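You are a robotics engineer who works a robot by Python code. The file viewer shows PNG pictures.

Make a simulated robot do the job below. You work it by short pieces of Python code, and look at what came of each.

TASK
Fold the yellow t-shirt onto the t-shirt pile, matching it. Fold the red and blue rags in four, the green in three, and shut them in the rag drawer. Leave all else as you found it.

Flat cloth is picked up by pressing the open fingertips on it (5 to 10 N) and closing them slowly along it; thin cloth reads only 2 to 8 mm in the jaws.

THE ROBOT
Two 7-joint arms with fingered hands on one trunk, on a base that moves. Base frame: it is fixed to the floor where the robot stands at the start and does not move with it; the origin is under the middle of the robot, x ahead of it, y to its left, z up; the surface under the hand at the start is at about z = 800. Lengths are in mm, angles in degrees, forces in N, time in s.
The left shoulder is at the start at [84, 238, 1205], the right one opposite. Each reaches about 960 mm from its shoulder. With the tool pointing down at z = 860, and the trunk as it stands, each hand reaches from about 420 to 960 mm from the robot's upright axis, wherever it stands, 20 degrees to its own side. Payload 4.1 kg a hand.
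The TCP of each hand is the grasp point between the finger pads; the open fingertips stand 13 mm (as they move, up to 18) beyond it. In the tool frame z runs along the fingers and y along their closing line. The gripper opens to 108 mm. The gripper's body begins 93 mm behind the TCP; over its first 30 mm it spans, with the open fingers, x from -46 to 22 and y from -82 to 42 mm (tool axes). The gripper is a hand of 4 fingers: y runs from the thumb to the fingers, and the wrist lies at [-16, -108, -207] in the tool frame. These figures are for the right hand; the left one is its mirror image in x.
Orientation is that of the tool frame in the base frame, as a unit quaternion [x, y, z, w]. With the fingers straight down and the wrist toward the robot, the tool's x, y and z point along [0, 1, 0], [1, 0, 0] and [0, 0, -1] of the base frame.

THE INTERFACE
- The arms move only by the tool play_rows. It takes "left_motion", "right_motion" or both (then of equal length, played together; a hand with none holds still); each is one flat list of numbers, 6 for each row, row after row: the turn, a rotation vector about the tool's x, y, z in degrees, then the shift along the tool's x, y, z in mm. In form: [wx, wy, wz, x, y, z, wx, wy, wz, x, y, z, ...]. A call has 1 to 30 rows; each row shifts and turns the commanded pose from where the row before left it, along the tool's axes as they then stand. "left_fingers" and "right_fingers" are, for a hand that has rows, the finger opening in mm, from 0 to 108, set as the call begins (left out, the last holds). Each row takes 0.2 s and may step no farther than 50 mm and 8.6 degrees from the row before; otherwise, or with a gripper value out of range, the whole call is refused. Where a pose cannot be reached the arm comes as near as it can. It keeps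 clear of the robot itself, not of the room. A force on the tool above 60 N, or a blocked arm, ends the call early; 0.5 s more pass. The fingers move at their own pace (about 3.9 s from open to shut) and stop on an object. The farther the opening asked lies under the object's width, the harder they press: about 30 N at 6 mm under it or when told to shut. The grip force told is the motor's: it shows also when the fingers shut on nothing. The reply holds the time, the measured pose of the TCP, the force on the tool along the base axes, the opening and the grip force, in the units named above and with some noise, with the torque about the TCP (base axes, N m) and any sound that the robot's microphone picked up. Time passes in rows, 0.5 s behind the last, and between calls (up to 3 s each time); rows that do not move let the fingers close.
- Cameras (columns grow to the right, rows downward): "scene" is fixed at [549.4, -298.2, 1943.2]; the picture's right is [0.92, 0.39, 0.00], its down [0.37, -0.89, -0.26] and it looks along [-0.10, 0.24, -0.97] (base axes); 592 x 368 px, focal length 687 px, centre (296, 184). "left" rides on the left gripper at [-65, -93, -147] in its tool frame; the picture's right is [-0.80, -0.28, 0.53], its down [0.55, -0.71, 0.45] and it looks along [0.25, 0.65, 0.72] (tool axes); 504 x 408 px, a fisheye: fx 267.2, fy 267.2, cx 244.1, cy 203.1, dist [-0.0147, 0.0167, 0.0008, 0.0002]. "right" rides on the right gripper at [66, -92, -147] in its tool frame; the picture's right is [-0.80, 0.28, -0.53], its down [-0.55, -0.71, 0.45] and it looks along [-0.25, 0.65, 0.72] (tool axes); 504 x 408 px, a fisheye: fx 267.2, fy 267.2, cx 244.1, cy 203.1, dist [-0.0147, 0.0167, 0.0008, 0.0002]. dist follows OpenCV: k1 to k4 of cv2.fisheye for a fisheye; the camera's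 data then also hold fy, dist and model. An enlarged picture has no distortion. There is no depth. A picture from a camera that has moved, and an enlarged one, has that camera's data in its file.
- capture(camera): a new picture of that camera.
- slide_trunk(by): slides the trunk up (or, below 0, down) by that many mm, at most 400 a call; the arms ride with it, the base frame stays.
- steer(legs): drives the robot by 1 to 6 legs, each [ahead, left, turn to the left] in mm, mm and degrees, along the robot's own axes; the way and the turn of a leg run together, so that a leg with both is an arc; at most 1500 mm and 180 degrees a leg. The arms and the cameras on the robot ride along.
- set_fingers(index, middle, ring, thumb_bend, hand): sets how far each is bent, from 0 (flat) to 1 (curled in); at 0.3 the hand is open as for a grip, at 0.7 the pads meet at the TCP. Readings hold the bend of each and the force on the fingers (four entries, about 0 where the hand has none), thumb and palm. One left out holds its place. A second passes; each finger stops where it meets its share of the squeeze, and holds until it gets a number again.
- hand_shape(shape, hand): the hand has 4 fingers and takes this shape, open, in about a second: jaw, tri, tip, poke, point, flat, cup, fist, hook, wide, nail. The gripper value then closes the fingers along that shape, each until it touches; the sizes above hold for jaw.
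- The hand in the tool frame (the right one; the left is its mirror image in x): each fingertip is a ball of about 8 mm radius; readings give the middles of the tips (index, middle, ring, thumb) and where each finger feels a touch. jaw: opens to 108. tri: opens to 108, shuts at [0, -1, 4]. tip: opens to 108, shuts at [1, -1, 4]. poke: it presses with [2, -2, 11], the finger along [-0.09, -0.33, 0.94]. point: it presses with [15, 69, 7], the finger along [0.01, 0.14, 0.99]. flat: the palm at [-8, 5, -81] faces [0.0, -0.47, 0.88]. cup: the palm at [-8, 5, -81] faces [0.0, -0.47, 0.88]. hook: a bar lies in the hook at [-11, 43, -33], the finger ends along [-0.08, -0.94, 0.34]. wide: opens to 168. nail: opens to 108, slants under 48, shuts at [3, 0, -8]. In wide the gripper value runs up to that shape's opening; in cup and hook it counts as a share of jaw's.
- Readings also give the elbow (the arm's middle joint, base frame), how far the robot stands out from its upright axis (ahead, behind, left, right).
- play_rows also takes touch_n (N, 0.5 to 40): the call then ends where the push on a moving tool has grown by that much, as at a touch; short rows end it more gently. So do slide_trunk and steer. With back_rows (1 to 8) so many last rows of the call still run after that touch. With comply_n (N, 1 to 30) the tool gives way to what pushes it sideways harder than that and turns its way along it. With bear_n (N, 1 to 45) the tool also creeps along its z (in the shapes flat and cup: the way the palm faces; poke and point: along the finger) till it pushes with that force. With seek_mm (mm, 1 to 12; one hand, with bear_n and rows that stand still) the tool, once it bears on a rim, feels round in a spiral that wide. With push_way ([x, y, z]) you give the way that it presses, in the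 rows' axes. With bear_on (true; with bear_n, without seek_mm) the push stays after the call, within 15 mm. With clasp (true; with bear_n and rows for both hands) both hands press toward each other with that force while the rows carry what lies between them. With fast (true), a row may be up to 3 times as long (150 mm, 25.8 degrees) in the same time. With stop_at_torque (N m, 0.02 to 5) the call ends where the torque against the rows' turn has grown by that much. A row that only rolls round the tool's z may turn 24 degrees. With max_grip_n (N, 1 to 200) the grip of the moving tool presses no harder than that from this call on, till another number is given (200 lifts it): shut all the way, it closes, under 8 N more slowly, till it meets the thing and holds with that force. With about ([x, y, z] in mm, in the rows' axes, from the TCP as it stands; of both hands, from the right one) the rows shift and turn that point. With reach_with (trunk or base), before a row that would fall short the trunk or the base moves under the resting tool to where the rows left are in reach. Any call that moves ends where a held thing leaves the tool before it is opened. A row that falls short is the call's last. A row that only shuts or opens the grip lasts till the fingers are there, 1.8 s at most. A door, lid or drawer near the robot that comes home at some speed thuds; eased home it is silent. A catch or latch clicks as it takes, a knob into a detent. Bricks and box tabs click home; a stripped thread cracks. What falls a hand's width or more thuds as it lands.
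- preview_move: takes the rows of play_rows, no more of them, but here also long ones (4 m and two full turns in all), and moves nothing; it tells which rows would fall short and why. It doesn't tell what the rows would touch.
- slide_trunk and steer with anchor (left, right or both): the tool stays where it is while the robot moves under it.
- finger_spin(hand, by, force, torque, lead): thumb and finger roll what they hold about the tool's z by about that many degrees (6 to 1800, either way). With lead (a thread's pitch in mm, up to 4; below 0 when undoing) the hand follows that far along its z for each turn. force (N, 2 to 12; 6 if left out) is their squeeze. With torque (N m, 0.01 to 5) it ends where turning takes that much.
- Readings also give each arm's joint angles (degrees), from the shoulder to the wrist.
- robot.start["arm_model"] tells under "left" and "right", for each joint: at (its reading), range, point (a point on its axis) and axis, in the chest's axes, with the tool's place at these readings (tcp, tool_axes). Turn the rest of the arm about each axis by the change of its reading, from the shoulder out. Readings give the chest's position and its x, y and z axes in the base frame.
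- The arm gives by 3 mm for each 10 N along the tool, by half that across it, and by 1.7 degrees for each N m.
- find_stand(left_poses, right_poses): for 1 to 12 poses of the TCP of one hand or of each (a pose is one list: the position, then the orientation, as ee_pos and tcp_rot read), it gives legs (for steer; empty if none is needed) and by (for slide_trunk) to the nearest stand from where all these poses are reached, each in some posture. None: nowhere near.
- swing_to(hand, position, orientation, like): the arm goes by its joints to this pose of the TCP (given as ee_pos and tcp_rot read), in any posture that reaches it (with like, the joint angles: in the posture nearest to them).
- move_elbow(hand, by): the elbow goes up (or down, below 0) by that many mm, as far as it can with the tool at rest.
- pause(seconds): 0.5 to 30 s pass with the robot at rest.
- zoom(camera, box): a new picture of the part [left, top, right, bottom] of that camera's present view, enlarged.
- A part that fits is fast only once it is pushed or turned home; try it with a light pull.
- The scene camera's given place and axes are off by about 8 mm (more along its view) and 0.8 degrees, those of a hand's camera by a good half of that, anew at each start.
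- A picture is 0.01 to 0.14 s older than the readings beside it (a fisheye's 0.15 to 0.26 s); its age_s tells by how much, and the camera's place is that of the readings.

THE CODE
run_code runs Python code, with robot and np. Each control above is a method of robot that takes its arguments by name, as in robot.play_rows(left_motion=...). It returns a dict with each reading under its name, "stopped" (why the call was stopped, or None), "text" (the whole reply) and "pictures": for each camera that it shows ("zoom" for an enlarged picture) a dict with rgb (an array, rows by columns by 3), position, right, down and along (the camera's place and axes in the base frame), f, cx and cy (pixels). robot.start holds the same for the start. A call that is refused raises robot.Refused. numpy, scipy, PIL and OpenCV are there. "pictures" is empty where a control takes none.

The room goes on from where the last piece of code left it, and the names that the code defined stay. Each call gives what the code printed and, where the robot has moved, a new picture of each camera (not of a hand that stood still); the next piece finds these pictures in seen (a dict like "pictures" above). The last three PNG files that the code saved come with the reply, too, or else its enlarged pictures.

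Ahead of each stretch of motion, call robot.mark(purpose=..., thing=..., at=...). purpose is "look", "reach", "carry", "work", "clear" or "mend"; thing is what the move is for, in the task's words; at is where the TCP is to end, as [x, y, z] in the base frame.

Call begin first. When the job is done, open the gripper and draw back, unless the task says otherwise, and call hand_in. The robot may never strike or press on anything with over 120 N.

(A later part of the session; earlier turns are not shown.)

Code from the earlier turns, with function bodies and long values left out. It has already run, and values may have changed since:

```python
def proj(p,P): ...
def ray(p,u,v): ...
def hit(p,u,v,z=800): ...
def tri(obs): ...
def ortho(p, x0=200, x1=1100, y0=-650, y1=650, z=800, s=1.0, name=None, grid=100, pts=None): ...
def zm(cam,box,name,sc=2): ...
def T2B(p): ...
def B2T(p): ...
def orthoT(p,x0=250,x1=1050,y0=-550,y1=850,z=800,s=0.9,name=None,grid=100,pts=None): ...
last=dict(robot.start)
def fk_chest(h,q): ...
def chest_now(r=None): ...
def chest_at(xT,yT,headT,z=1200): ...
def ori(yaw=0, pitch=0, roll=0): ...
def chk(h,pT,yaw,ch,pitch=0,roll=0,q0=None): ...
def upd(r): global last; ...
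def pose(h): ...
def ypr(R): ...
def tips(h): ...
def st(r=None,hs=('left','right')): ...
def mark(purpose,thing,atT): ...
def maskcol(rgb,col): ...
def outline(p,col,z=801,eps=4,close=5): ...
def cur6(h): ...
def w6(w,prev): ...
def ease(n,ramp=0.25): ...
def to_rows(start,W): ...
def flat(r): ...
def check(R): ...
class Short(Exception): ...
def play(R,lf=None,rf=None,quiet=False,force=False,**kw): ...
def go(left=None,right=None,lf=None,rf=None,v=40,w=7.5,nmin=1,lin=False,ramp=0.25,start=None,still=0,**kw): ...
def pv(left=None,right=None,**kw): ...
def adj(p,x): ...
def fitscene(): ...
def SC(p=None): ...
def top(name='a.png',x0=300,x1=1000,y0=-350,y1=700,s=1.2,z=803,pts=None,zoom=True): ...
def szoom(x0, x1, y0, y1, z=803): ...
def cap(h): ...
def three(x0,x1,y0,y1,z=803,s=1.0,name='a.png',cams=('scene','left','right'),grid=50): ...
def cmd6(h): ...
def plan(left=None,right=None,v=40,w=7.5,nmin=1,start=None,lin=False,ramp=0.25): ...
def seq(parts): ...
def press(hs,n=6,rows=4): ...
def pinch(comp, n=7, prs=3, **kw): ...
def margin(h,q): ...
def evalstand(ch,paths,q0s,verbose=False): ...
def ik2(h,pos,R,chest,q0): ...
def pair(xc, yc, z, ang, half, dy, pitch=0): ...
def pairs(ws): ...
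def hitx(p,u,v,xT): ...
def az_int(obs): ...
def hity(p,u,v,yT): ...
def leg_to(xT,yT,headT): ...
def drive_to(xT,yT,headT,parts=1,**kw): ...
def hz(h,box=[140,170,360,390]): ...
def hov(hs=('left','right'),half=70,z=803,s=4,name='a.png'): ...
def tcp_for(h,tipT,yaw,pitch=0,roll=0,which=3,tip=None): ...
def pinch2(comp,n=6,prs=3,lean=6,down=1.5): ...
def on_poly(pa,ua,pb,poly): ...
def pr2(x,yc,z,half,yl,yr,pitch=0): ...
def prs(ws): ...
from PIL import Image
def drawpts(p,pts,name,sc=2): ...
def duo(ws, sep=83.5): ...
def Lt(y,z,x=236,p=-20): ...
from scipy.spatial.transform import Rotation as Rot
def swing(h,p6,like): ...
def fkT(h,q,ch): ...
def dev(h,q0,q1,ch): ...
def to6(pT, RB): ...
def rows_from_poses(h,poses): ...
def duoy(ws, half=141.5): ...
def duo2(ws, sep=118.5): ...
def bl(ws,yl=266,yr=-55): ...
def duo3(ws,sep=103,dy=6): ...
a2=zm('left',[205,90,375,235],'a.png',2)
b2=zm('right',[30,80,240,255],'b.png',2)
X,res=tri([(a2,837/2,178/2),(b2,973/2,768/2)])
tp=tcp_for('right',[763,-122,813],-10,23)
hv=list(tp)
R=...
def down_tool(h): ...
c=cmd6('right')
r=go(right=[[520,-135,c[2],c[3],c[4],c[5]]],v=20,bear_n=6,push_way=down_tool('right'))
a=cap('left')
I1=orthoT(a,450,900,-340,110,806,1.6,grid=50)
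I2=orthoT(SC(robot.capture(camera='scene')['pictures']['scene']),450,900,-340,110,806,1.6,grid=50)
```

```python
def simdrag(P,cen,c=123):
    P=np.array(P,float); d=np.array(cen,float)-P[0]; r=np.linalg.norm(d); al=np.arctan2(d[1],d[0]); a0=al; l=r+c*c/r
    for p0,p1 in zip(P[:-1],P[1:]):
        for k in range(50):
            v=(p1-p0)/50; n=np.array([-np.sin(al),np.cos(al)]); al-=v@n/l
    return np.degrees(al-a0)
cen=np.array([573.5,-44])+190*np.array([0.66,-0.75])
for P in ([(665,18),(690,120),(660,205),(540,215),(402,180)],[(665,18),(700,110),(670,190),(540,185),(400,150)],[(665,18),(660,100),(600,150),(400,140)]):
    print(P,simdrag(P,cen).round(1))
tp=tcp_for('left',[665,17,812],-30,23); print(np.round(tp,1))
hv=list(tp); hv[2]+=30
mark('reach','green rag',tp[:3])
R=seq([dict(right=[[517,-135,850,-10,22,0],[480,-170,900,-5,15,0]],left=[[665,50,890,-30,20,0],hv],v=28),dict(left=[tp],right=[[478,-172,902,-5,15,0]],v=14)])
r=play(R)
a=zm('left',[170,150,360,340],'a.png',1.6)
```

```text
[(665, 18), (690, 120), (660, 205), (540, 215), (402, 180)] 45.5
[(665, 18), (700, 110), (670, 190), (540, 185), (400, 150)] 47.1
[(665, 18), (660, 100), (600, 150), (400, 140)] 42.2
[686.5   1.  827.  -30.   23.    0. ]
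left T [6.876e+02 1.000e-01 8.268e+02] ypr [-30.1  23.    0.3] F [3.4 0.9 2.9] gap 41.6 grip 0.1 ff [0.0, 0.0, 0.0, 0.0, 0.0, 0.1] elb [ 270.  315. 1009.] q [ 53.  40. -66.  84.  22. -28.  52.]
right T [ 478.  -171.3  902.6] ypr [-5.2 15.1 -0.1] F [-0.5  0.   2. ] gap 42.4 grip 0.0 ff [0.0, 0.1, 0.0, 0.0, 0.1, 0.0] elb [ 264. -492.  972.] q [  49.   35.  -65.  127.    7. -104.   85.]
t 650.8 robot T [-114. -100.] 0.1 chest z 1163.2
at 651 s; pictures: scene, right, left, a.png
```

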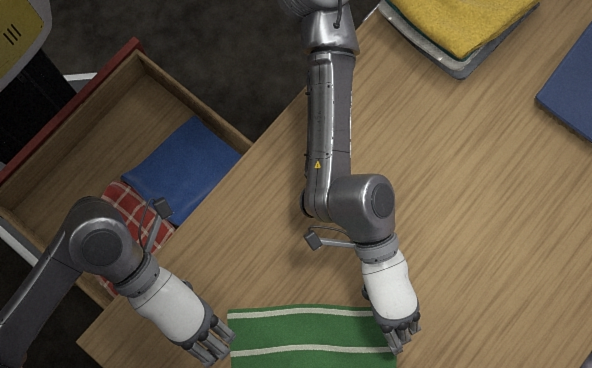

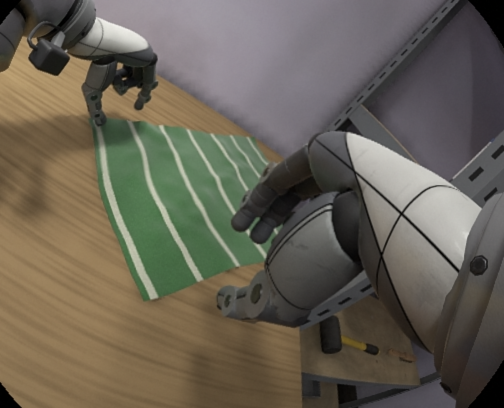

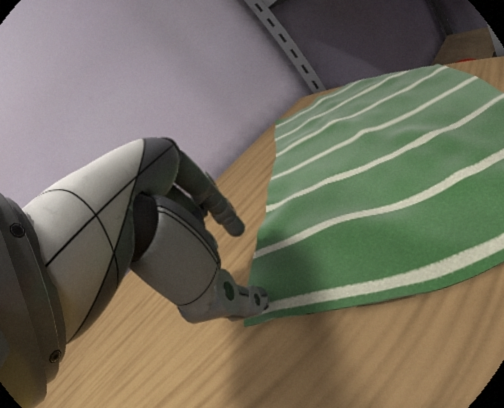

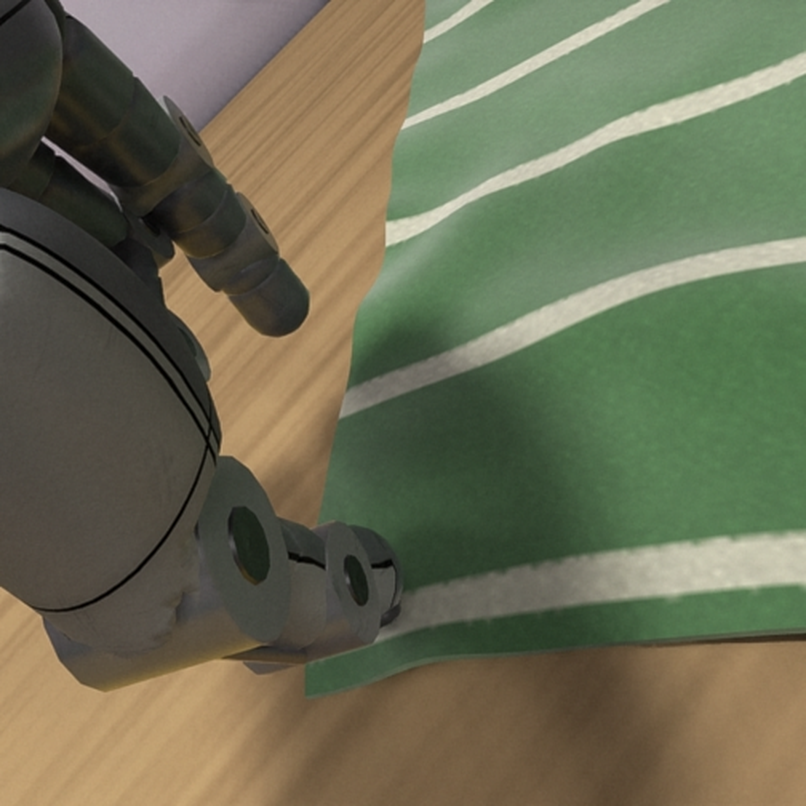

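```python
mark('work','green rag',[427,150,824])
r=upd(robot.play_rows(left_motion=[0]*30,bear_n=7,push_way=down_tool('left'))); st(r,['left'])
c=cmd6('left'); print(c.round(1))
W=[]
for (x,y),yw in zip([(692,105),(665,185),(540,185),(400,152)],(-28,-22,-14,-6)):
    w=tcp_for('left',[x,y,810],yw,c[4]); w[2]=c[2]; W.append(w)
r=go(left=W,v=24,bear_n=6.5,push_way=down_tool('left'))
print(tips('left').round(0))
b=cap('right')
I1=orthoT(b,350,850,-180,250,803,1.6,grid=50); I2=orthoT(szoom(350,850,-180,250),350,850,-180,250,803,1.6,grid=50)
Image.fromarray(np.hstack([np.array(I1),np.array(I2)])).save('a.png')
```

```text
left T [ 6.870e+02 -2.000e-01  8.247e+02] ypr [-30.1  23.    0.3] F [1.8 1.3 6. ] gap 45.2 grip 0.0 ff [0.0, 0.0, 0.1, 0.0, 0.8, 0.0] elb [ 270.  314. 1008.] q [ 53.  40. -66.  84.  22. -28.  52.]
t 652.2 robot T [-114. -100.] 0.1 chest z 1163.2
[ 6.870e+02 -2.000e-01  8.222e+02 -3.010e+01  2.300e+01  3.000e-01]
left T [428.  145.1 825.9] ypr [-6.1 23.2 -0.2] F [3.4 1.3 5.8] gap 45.6 grip 0.1 ff [0.0, 0.0, 0.0, 0.1, 1.4, 0.1] elb [ 32. 437. 936.] q [ 10.  55. -44. 132. -10. -60.  69.]
t 658.6 robot T [-114. -100.] 0.1 chest z 1163.2
[[458. 142. 833.]
 [405. 157. 872.]
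 [401. 175. 879.]
 [399. 151. 810.]]
at 659 s; pictures: scene, left, a.png
```

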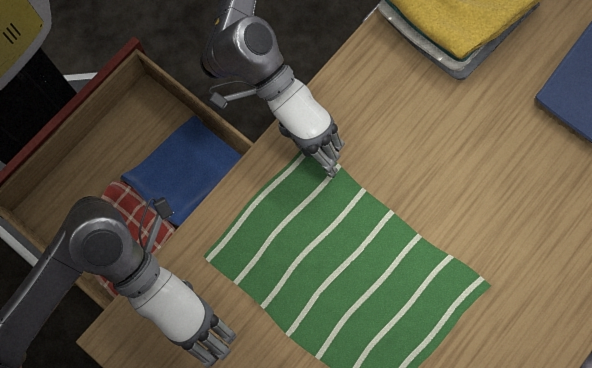

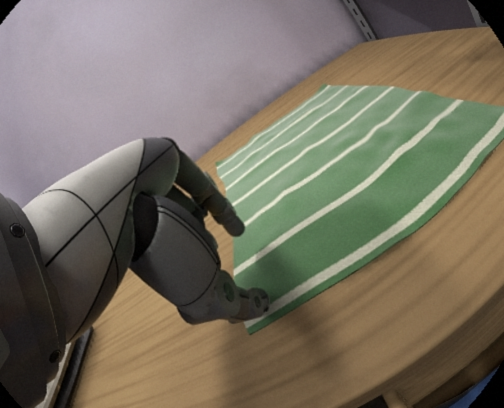

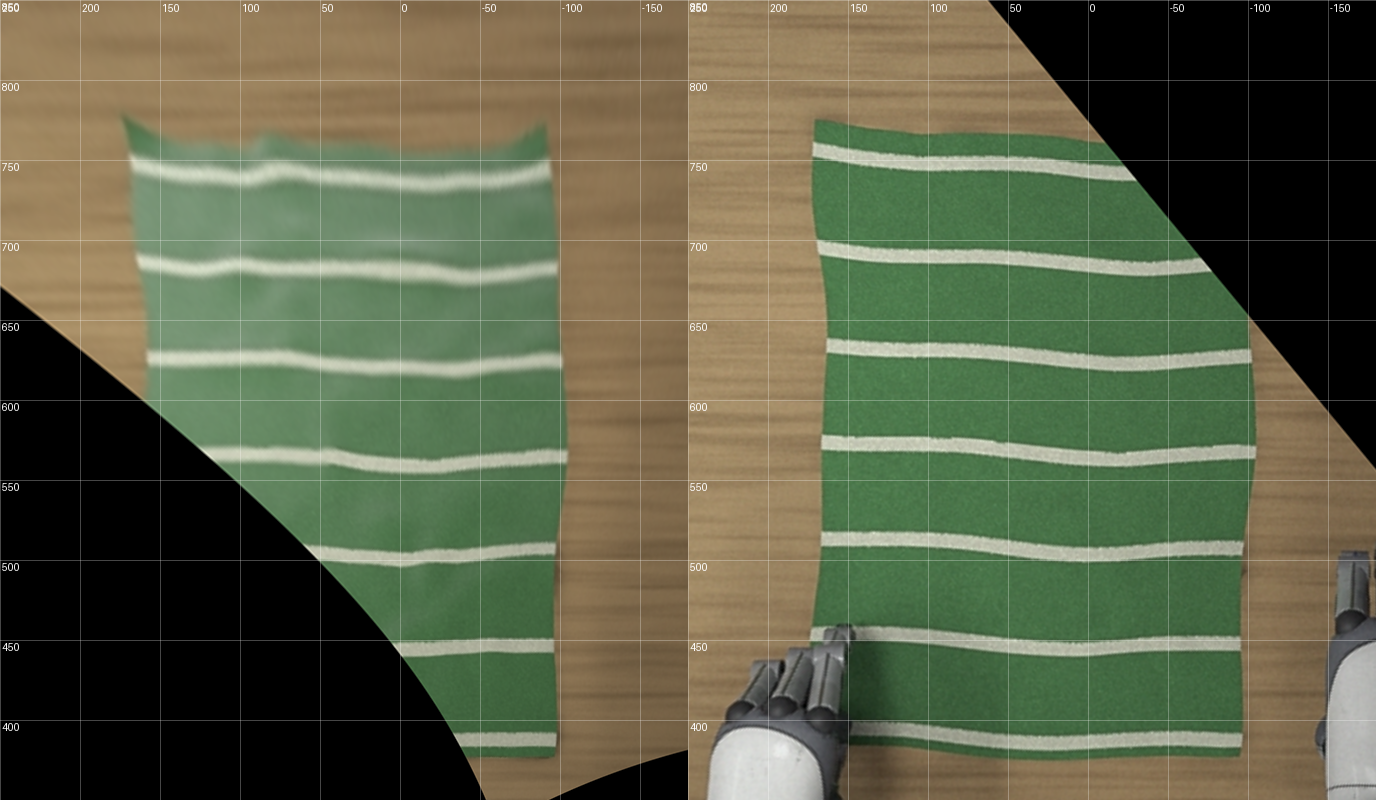

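```python
mark('reach','green rag',[641,30,816])
r=upd(robot.slide_trunk(by=60))
R=seq([dict(left=[[540,143,890,-3,10,0],[630,141,865,0,2,0],[644,141,835,1,0.7,0]],right=[[560,-120,925,0,7,0],[625,-84,870,2,2,0],[637,-80,835,2,0.7,0]],v=35)])
r=play(R,lf=50,rf=50)
hov(half=80,z=802,s=3)
```

```text
left T [643.6 142.  835.1] ypr [1.1 0.9 0. ] F [1.8 0.9 1.4] gap 49.2 grip 0.0 ff [0.0, 0.1, 0.0, 0.0, 0.0, 0.0] elb [ 237.  333. 1035.] q [ 44.  41. -51.  88.  30. -64.  54.]
right T [636.1 -80.  835.1] ypr [2.1 0.7 0. ] F [2.9 0.2 1.7] gap 49.2 grip 0.1 ff [0.0, 0.0, 0.0, 0.1, 0.0, 0.0] elb [ 309. -368. 1047.] q [ 59.  18. -67.  75.  25. -70.  71.]
t 662.3 robot T [-114. -100.] 0.1 chest z 1222.3
at 662 s; pictures: scene, right, left, a.png
```

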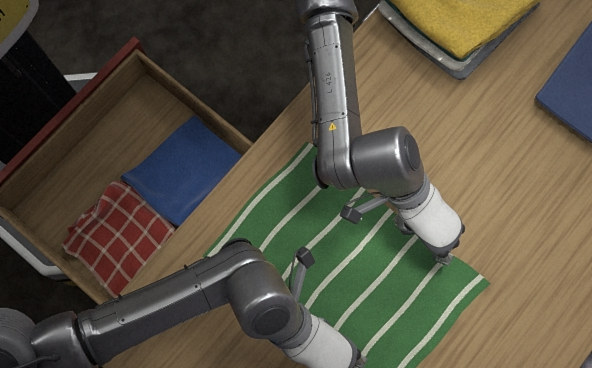

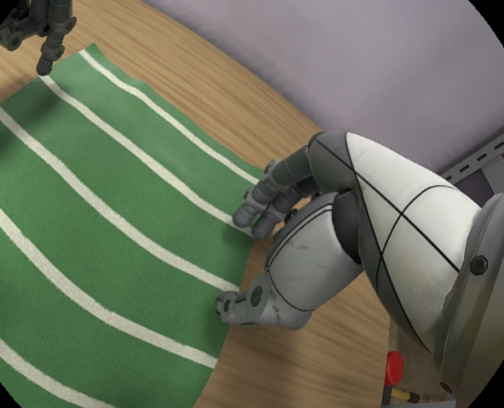

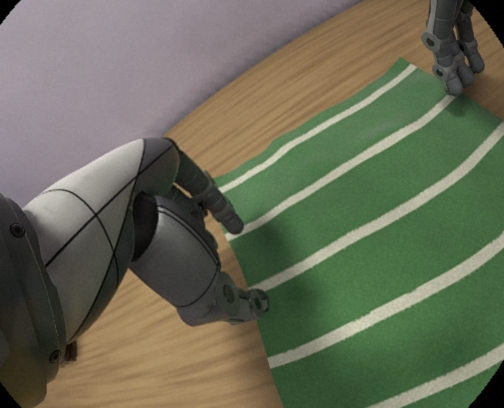

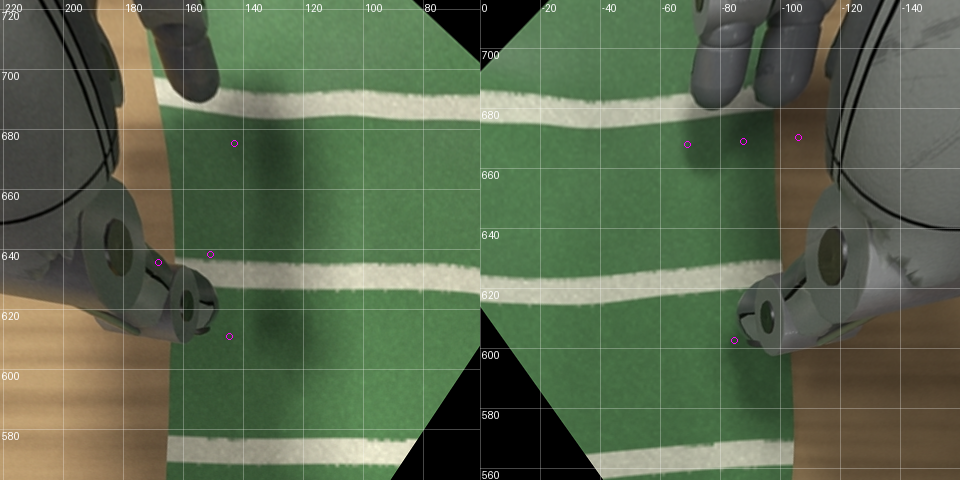

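```python
r=go(left=[[643,141,814.5,1,0.7,0]],right=[[635.5,-79,814.5,2,0.7,0]],v=14,quiet=True)
r=pinch({'left':0,'right':0},n=8,prs=4)
hov(half=80,z=802,s=3,name='b.png')
orthoT(szoom(350,800,-150,220),350,800,-150,220,803,1.8,grid=50,name='a.png')
```

```text
left T [642.8 139.8 813.3] ypr [ 1.   0.3 -0.1] F [0.1 1.4 7.9] gap 0.0 grip 30.2 ff [0.0, 0.1, 0.1, 0.1, 0.1, 0.0] elb [ 236.  325. 1025.] q [ 44.  39. -51.  85.  29. -62.  54.]
right T [636.2 -78.3 813.1] ypr [2.1 0.9 0. ] F [1.1 2.3 7.8] gap 0.0 grip 29.6 ff [0.0, 0.0, 0.1, 0.0, 0.0, 0.0] elb [ 305. -360. 1037.] q [ 58.  16. -68.  72.  24. -67.  71.]
t 670.5 robot T [-114. -100.] 0.1 chest z 1222.3
left tips [[647.0, 137.0, 809.0], [640.0, 149.0, 877.0], [637.0, 168.0, 884.0], [632.0, 138.0, 810.0]]
right tips [[638.0, -69.0, 809.0], [642.0, -88.0, 809.0], [636.0, -105.0, 813.0], [626.0, -78.0, 810.0]]
at 671 s; pictures: scene, right, left, b.png, a.png
```

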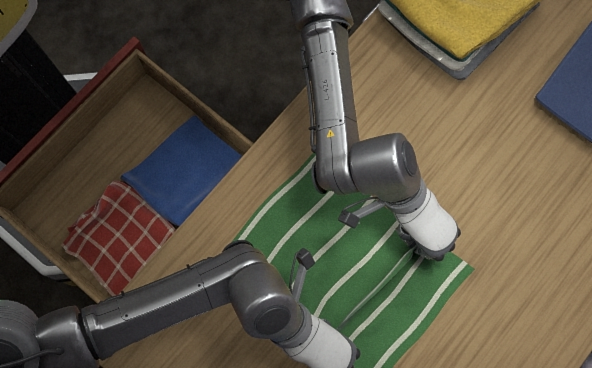

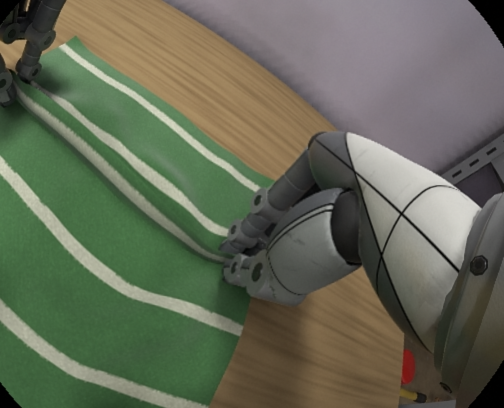

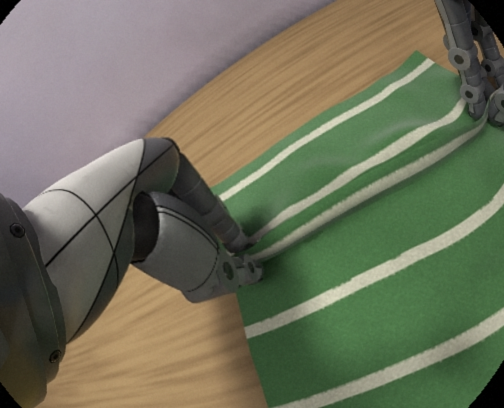

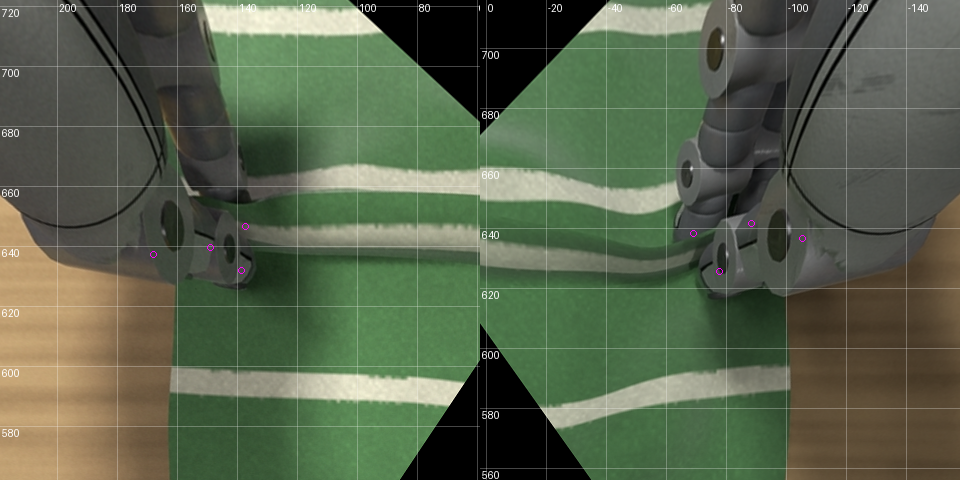

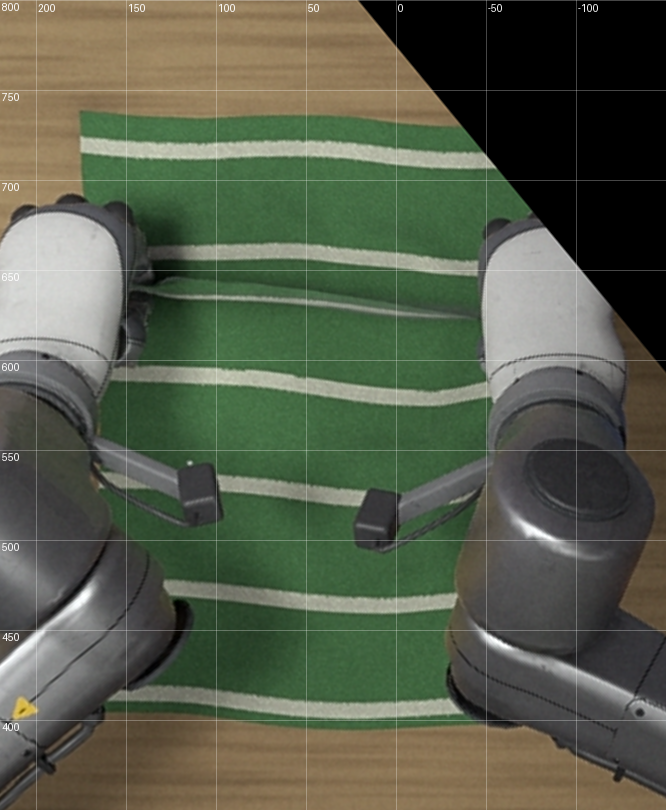

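```python
mark('work','green rag',[413,36,828])
def gr(ws):
    return [[x+3.5,141+dy*1.3,z,1,p,0] for x,dy,z,p in ws],[[x-3,-79.5+dy,z,2,p,0] for x,dy,z,p in ws]
L,R_=gr([(636,0,832,2),(622,1,858,6),(588,2,884,12),(532,3,894,20),(478,4,880,29),(440,5,854,36),(427,5,840,40)])
r=go(left=L,right=R_,v=15)
orthoT(szoom(350,600,-150,220),350,600,-150,220,806,2.8,grid=50,name='a.png')
a=zm('left',[200,120,504,408],'b.png',1.5); b=zm('right',[0,120,304,408],'c.png',1.5)
```

```text
left T [430.7 147.8 838.6] ypr [ 1.  40.   0.2] F [ 0.8 -0.9  4. ] gap 0.0 grip 30.2 ff [0.1, 0.0, 0.0, 0.0, 0.0, 0.0] elb [-30. 388. 931.] q [ -1.  44. -43. 116. -49. -49.  88.]
right T [423.9 -74.3 840.4] ypr [ 2.1 39.8 -0.2] F [1.1 2.2 3. ] gap 0.0 grip 29.4 ff [0.0, 0.1, 0.1, 0.0, 0.0, 0.0] elb [ 206. -432.  939.] q [ 38.  22. -89. 106. -40. -92.  98.]
t 675.8 robot T [-114. -100.] 0.1 chest z 1222.2
at 676 s; pictures: scene, right, left, a.png, b.png, c.png
```

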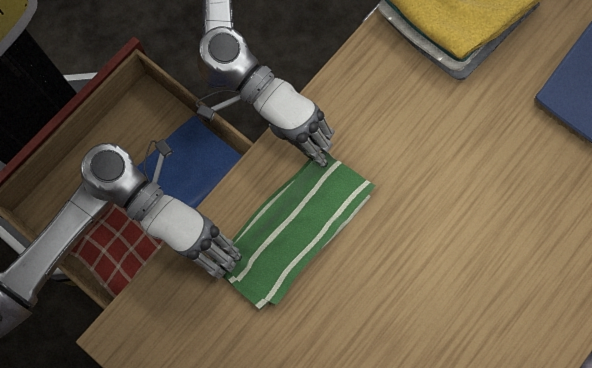

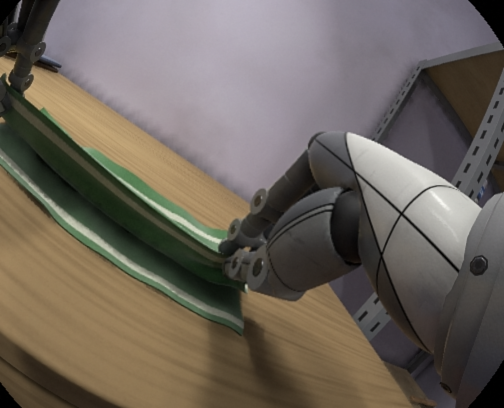

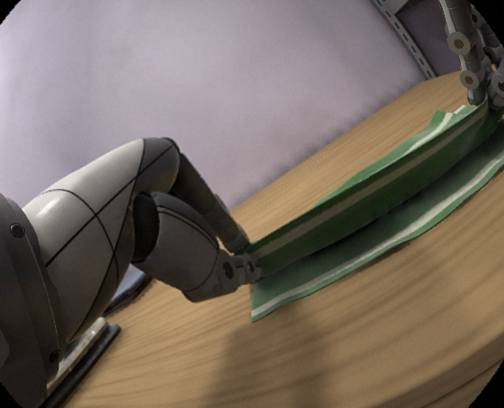

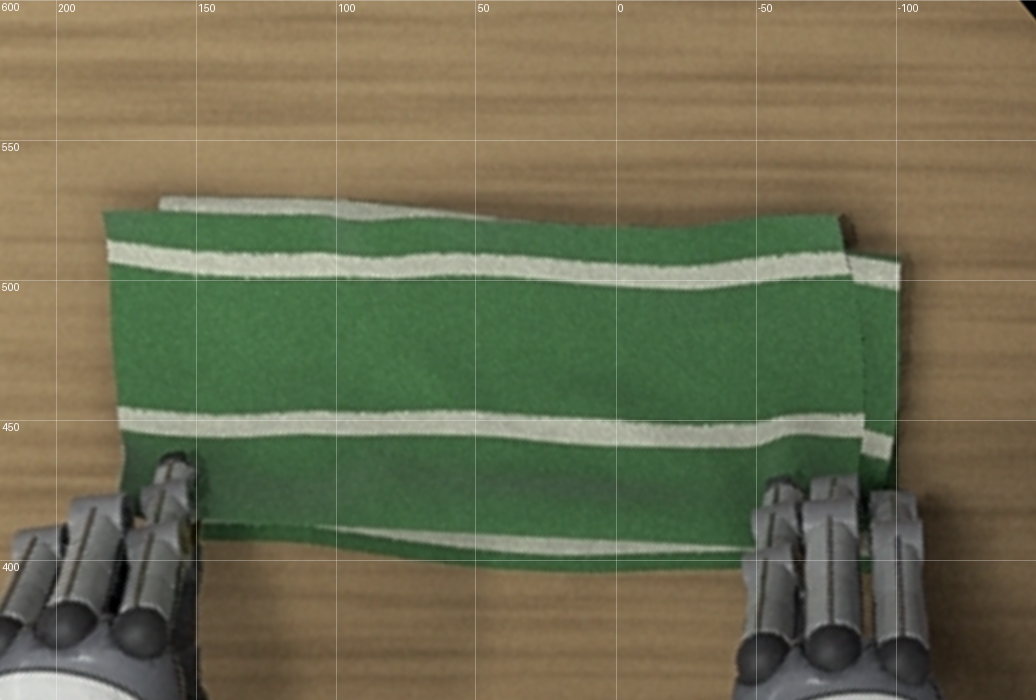

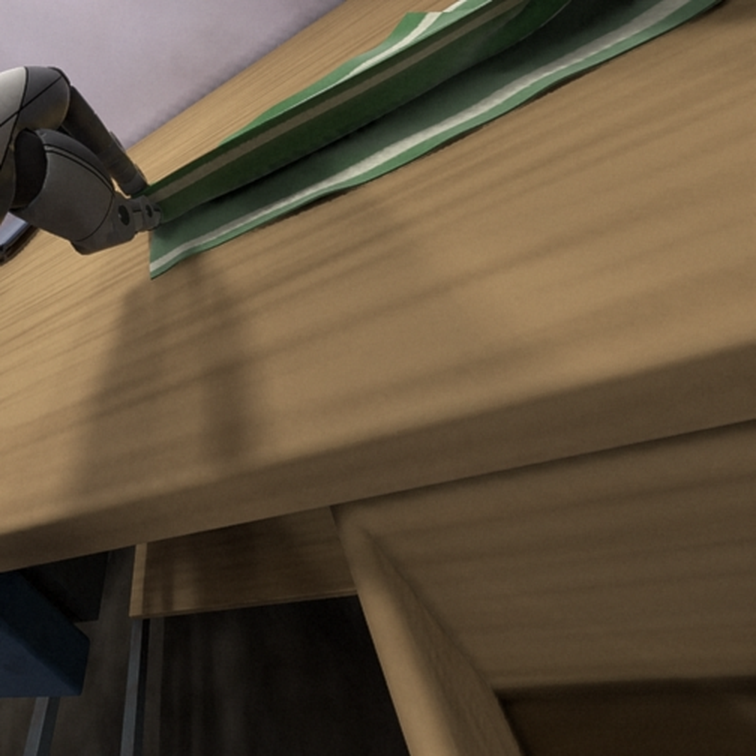

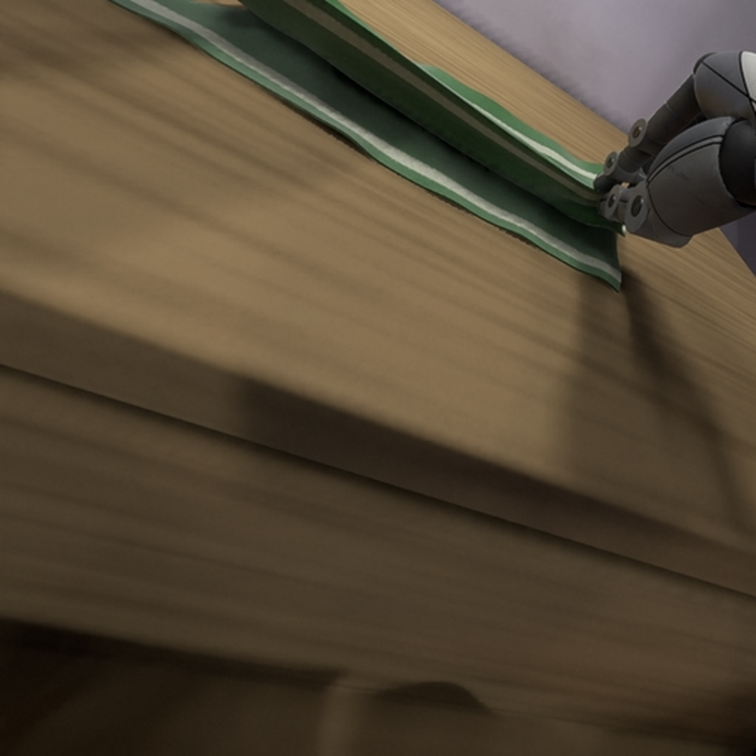

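```python
r=go(left=[[423,141,828,1,42,0]],right=[[415,-81,828,2,42,0]],v=8,quiet=True)
mark('clear','green rag',[390,30,880])
r=upd(robot.play_rows(left_motion=[0]*24,right_motion=[0]*24,left_fingers=24,right_fingers=24))
r=go(left=[[405,143,838,1,42,0],[392,150,862,-3,36,0],[385,175,900,-20,22,0]],right=[[397,-83,838,2,42,0],[384,-90,862,6,36,0],[378,-115,900,22,22,0]],v=22)
orthoT(szoom(350,600,-150,220),350,600,-150,220,810,2.8,grid=50,name='a.png')
a=zm('left',[200,120,504,408],'b.png',1.5); b=zm('right',[0,120,304,408],'c.png',1.5)
```

```text
left T [384.9 175.9 901.7] ypr [-20.3  22.    0.1] F [-0.1  0.5  3.5] gap 26.0 grip 0.1 ff [0.0, 0.1, 0.1, 0.1, 0.0, 0.0] elb [1.00e+00 5.01e+02 1.11e+03] q [  6.  76. -46. 135. -10. -38.  76.]
right T [ 377.6 -115.5  902. ] ypr [22.  22.1 -0.5] F [1.6 1.6 1.9] gap 25.2 grip 0.1 ff [0.0, 0.0, 0.0, 0.0, 0.0, 0.0] elb [ 227. -531. 1017.] q [ 44.  40. -85. 134. -14. -82.  84.]
t 680.4 robot T [-114. -100.] 0.1 chest z 1223.3
at 680 s; pictures: scene, right, left, a.png, b.png, c.png
```

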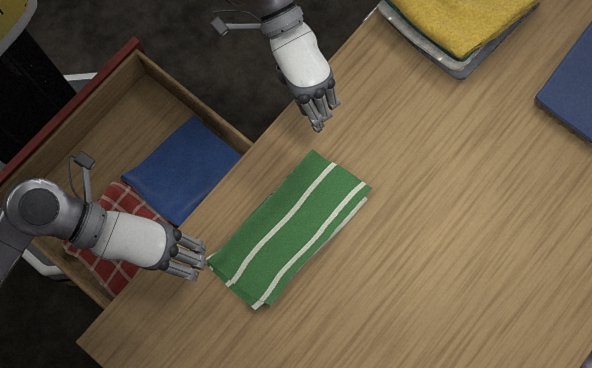

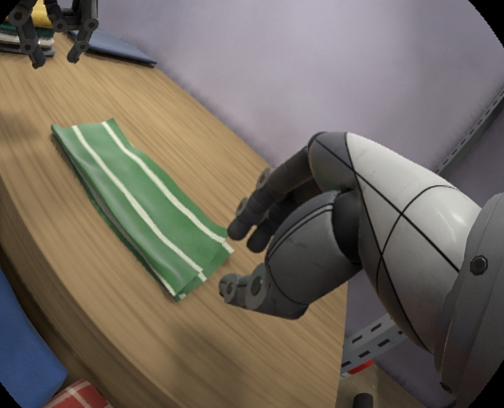

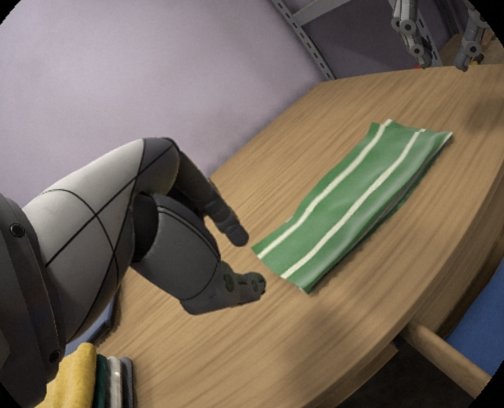

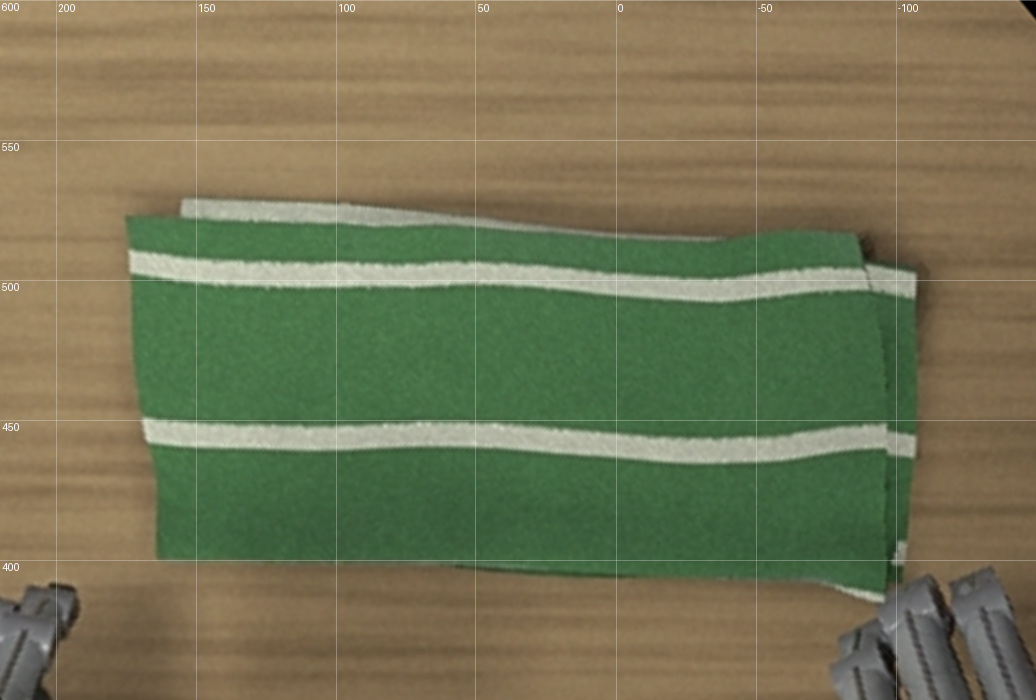

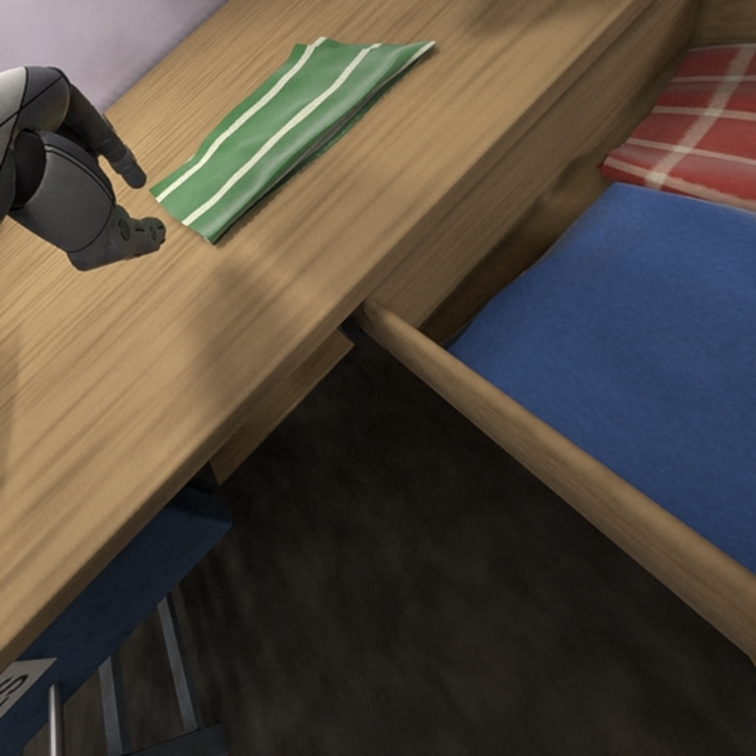

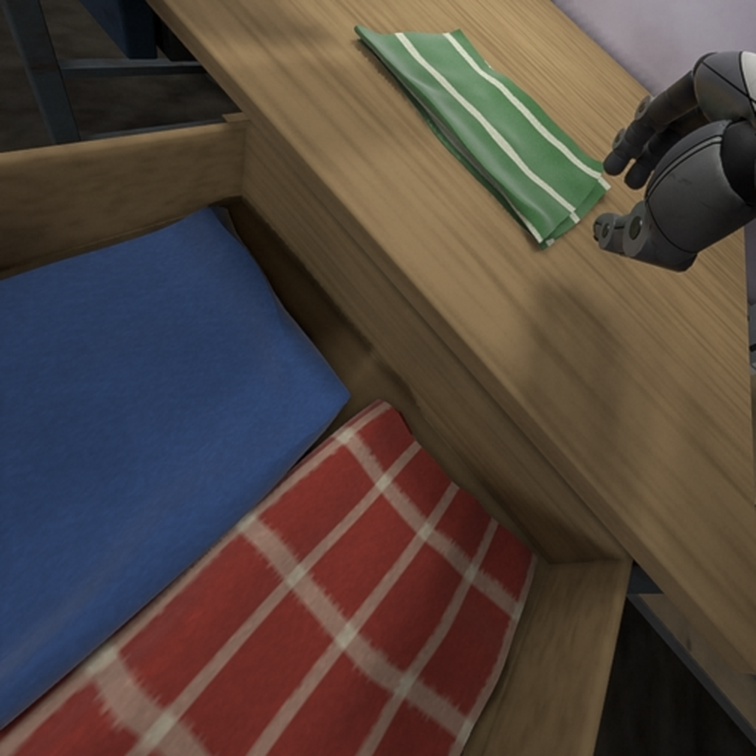

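```python
mark('reach','green rag',[457,30,818])
R=seq([dict(left=[[425,160,892,-55,10,0],[455,125,868,-86,2,0],[461,116,845,-88,0.7,0]],right=[[415,-100,892,57,10,0],[447,-62,868,88,2,0],[453,-54,845,92,0.7,0]],v=30)])
print(check(R)[0])
r=play(R,lf=48,rf=48)
hov(half=90,z=808,s=3)
```

```text
[]
left T [460.7 115.4 845.5] ypr [-87.8   0.9   0. ] F [1.5 0.6 1.4] gap 47.2 grip 0.0 ff [0.0, 0.1, 0.0, 0.0, 0.0, 0.0] elb [ 287.  346. 1316.] q [  95.   56. -143.   99.   20.   26.   47.]
right T [453.6 -53.2 845.1] ypr [92.1  0.8  0.1] F [2.4 0.5 1.7] gap 46.4 grip 0.1 ff [0.0, 0.1, 0.0, 0.0, 0.1, 0.1] elb [ 355. -346. 1321.] q [ 103.   26. -136.  100.   62.   12.   30.]
t 684.0 robot T [-114. -100.] 0.1 chest z 1223.0
at 684 s; pictures: scene, right, left, a.png
```

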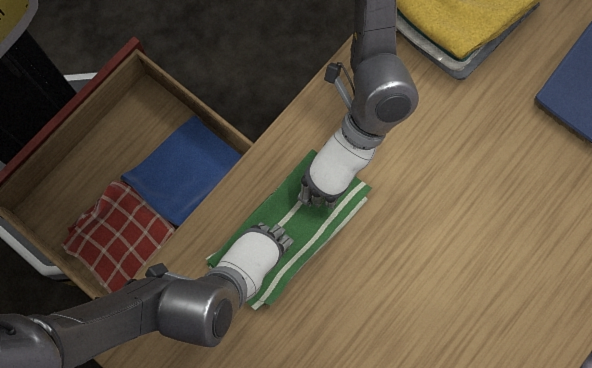

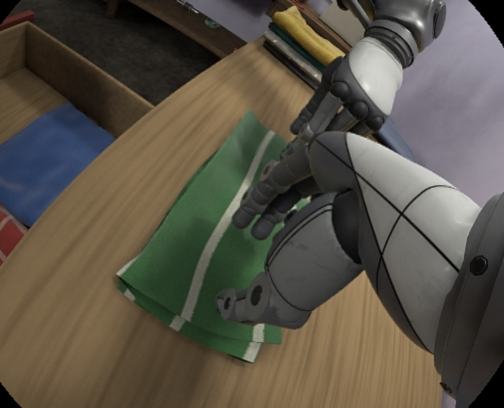

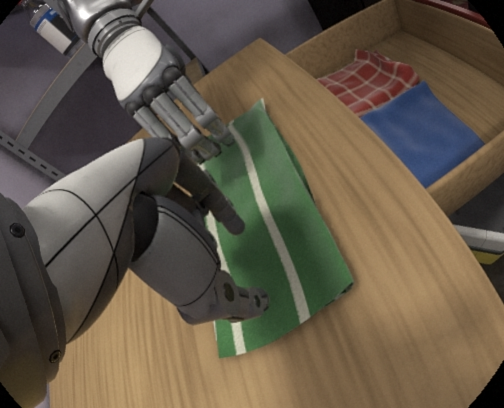

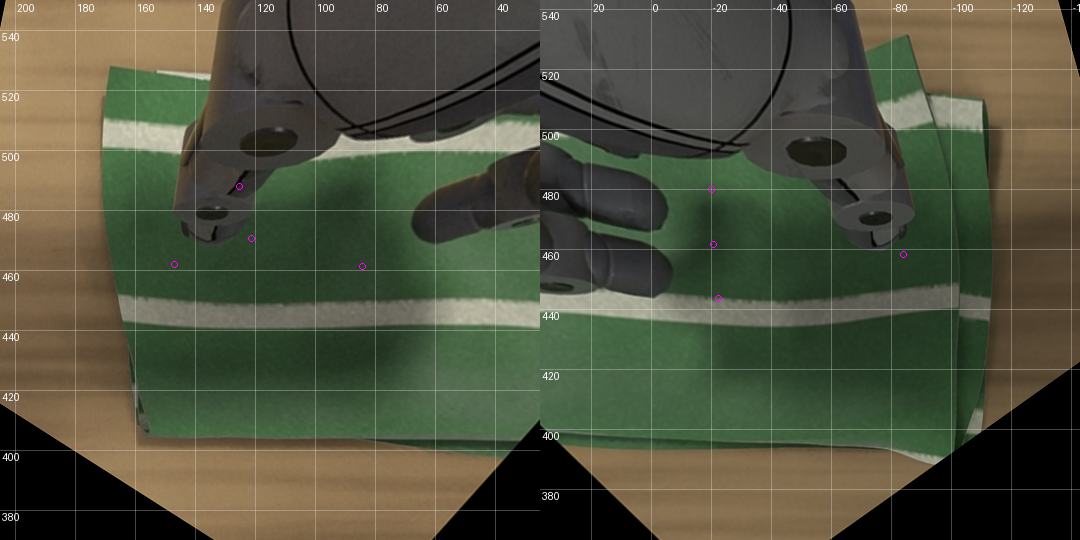

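```python
r=go(left=[[463,113,816,-88,0.7,0]],right=[[454,-57,816,92,0.7,0]],v=14,quiet=True)
r=pinch({'left':22,'right':22},n=8,prs=5)
hov(half=90,z=808,s=3)
orthoT(szoom(350,600,-150,220),350,600,-150,220,810,2.8,grid=50,name='b.png')
```

```text
left T [464.1  89.4 814.9] ypr [-88.    0.7  -0. ] F [ 1.5 -1.6  5.2] gap 0.8 grip 30.5 ff [0.0, 0.0, 0.0, 0.0, 0.1, 0.0] elb [ 298.  339. 1279.] q [  89.   54. -137.   95.   15.   23.   51.]
right T [453.1 -34.2 815.5] ypr [92.1  0.7  0.1] F [2.4 2.3 6.8] gap 0.0 grip 30.0 ff [0.0, 0.0, 0.0, 0.1, 0.1, 0.1] elb [ 359. -333. 1289.] q [  99.   22. -134.   96.   62.   10.   29.]
t 689.1 robot T [-114. -100.] 0.1 chest z 1222.3
left tips [[462.0, 86.0, 811.0], [475.0, 94.0, 868.0], [491.0, 99.0, 878.0], [463.0, 102.0, 813.0]]
right tips [[444.0, -32.0, 812.0], [459.0, -31.0, 812.0], [479.0, -31.0, 815.0], [454.0, -48.0, 812.0]]
at 689 s; pictures: scene, right, left, a.png, b.png
```

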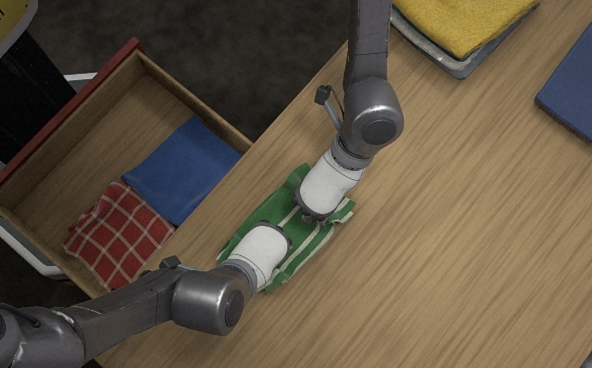

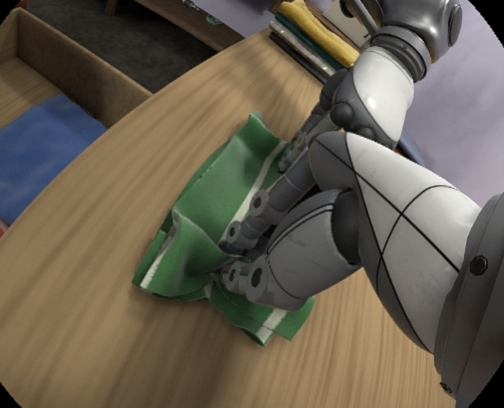

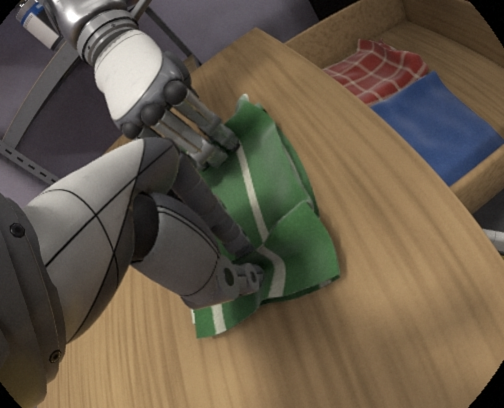

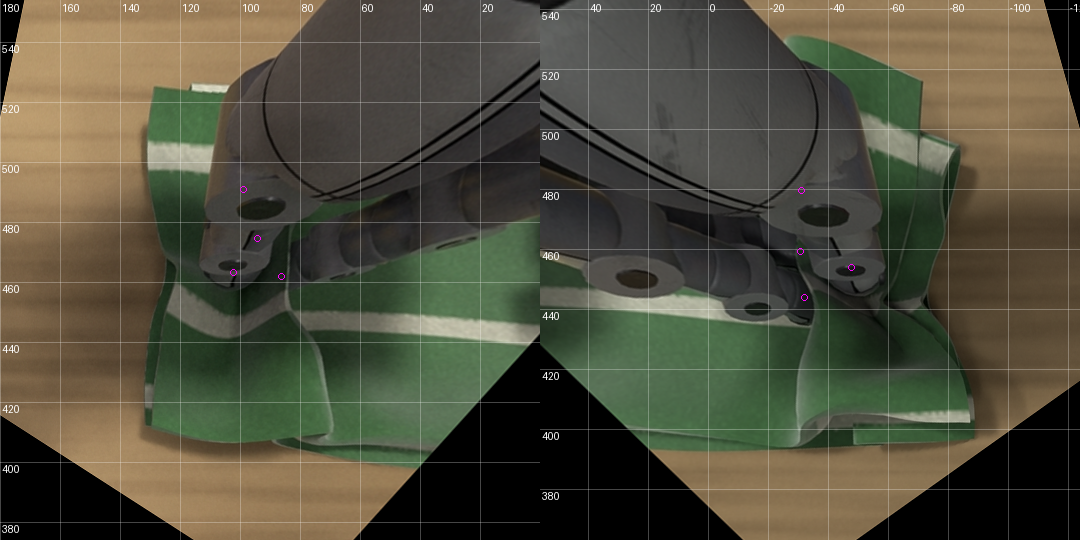

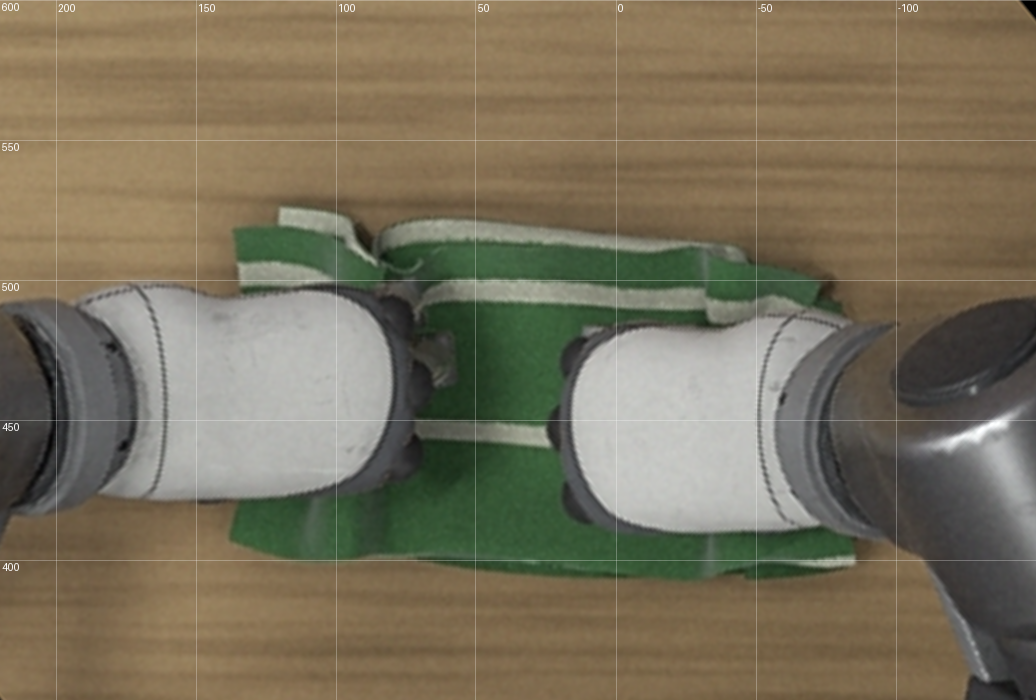

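```python
mark('carry','green rag',[450,28,870])
r=go(left=[[463,90,840,-88,0,0],[456,90,872,-89,0,0]],right=[[452,-35,840,92,0,0],[447,-35,872,91,0,0]],v=12)
a=zm('left',[170,60,440,400],'b.png',1.6); b=zm('right',[70,80,340,400],'c.png',1.6)
orthoT(szoom(350,600,-150,220,850),350,600,-150,220,850,2.8,grid=50,name='a.png')
```

```text
left T [456.1  90.3 872.3] ypr [-88.8   0.2   0.1] F [ 1.6 -1.9 -0.7] gap 0.0 grip 30.0 ff [0.0, 0.0, 0.0, 0.0, 0.0, 0.0] elb [ 281.  353. 1321.] q [  96.   58. -137.  100.    5.   25.   62.]
right T [446.5 -35.1 871.8] ypr [91.2  0.4 -0.2] F [-0.5  3.2 -1.6] gap 0.0 grip 30.1 ff [0.1, 0.0, 0.0, 0.0, 0.1, 0.0] elb [ 350. -343. 1340.] q [ 106.   26. -133.  103.   63.    8.   32.]
t 691.0 robot T [-114. -100.] 0.1 chest z 1222.5
at 691 s; pictures: scene, right, left, b.png, c.png, a.png
```

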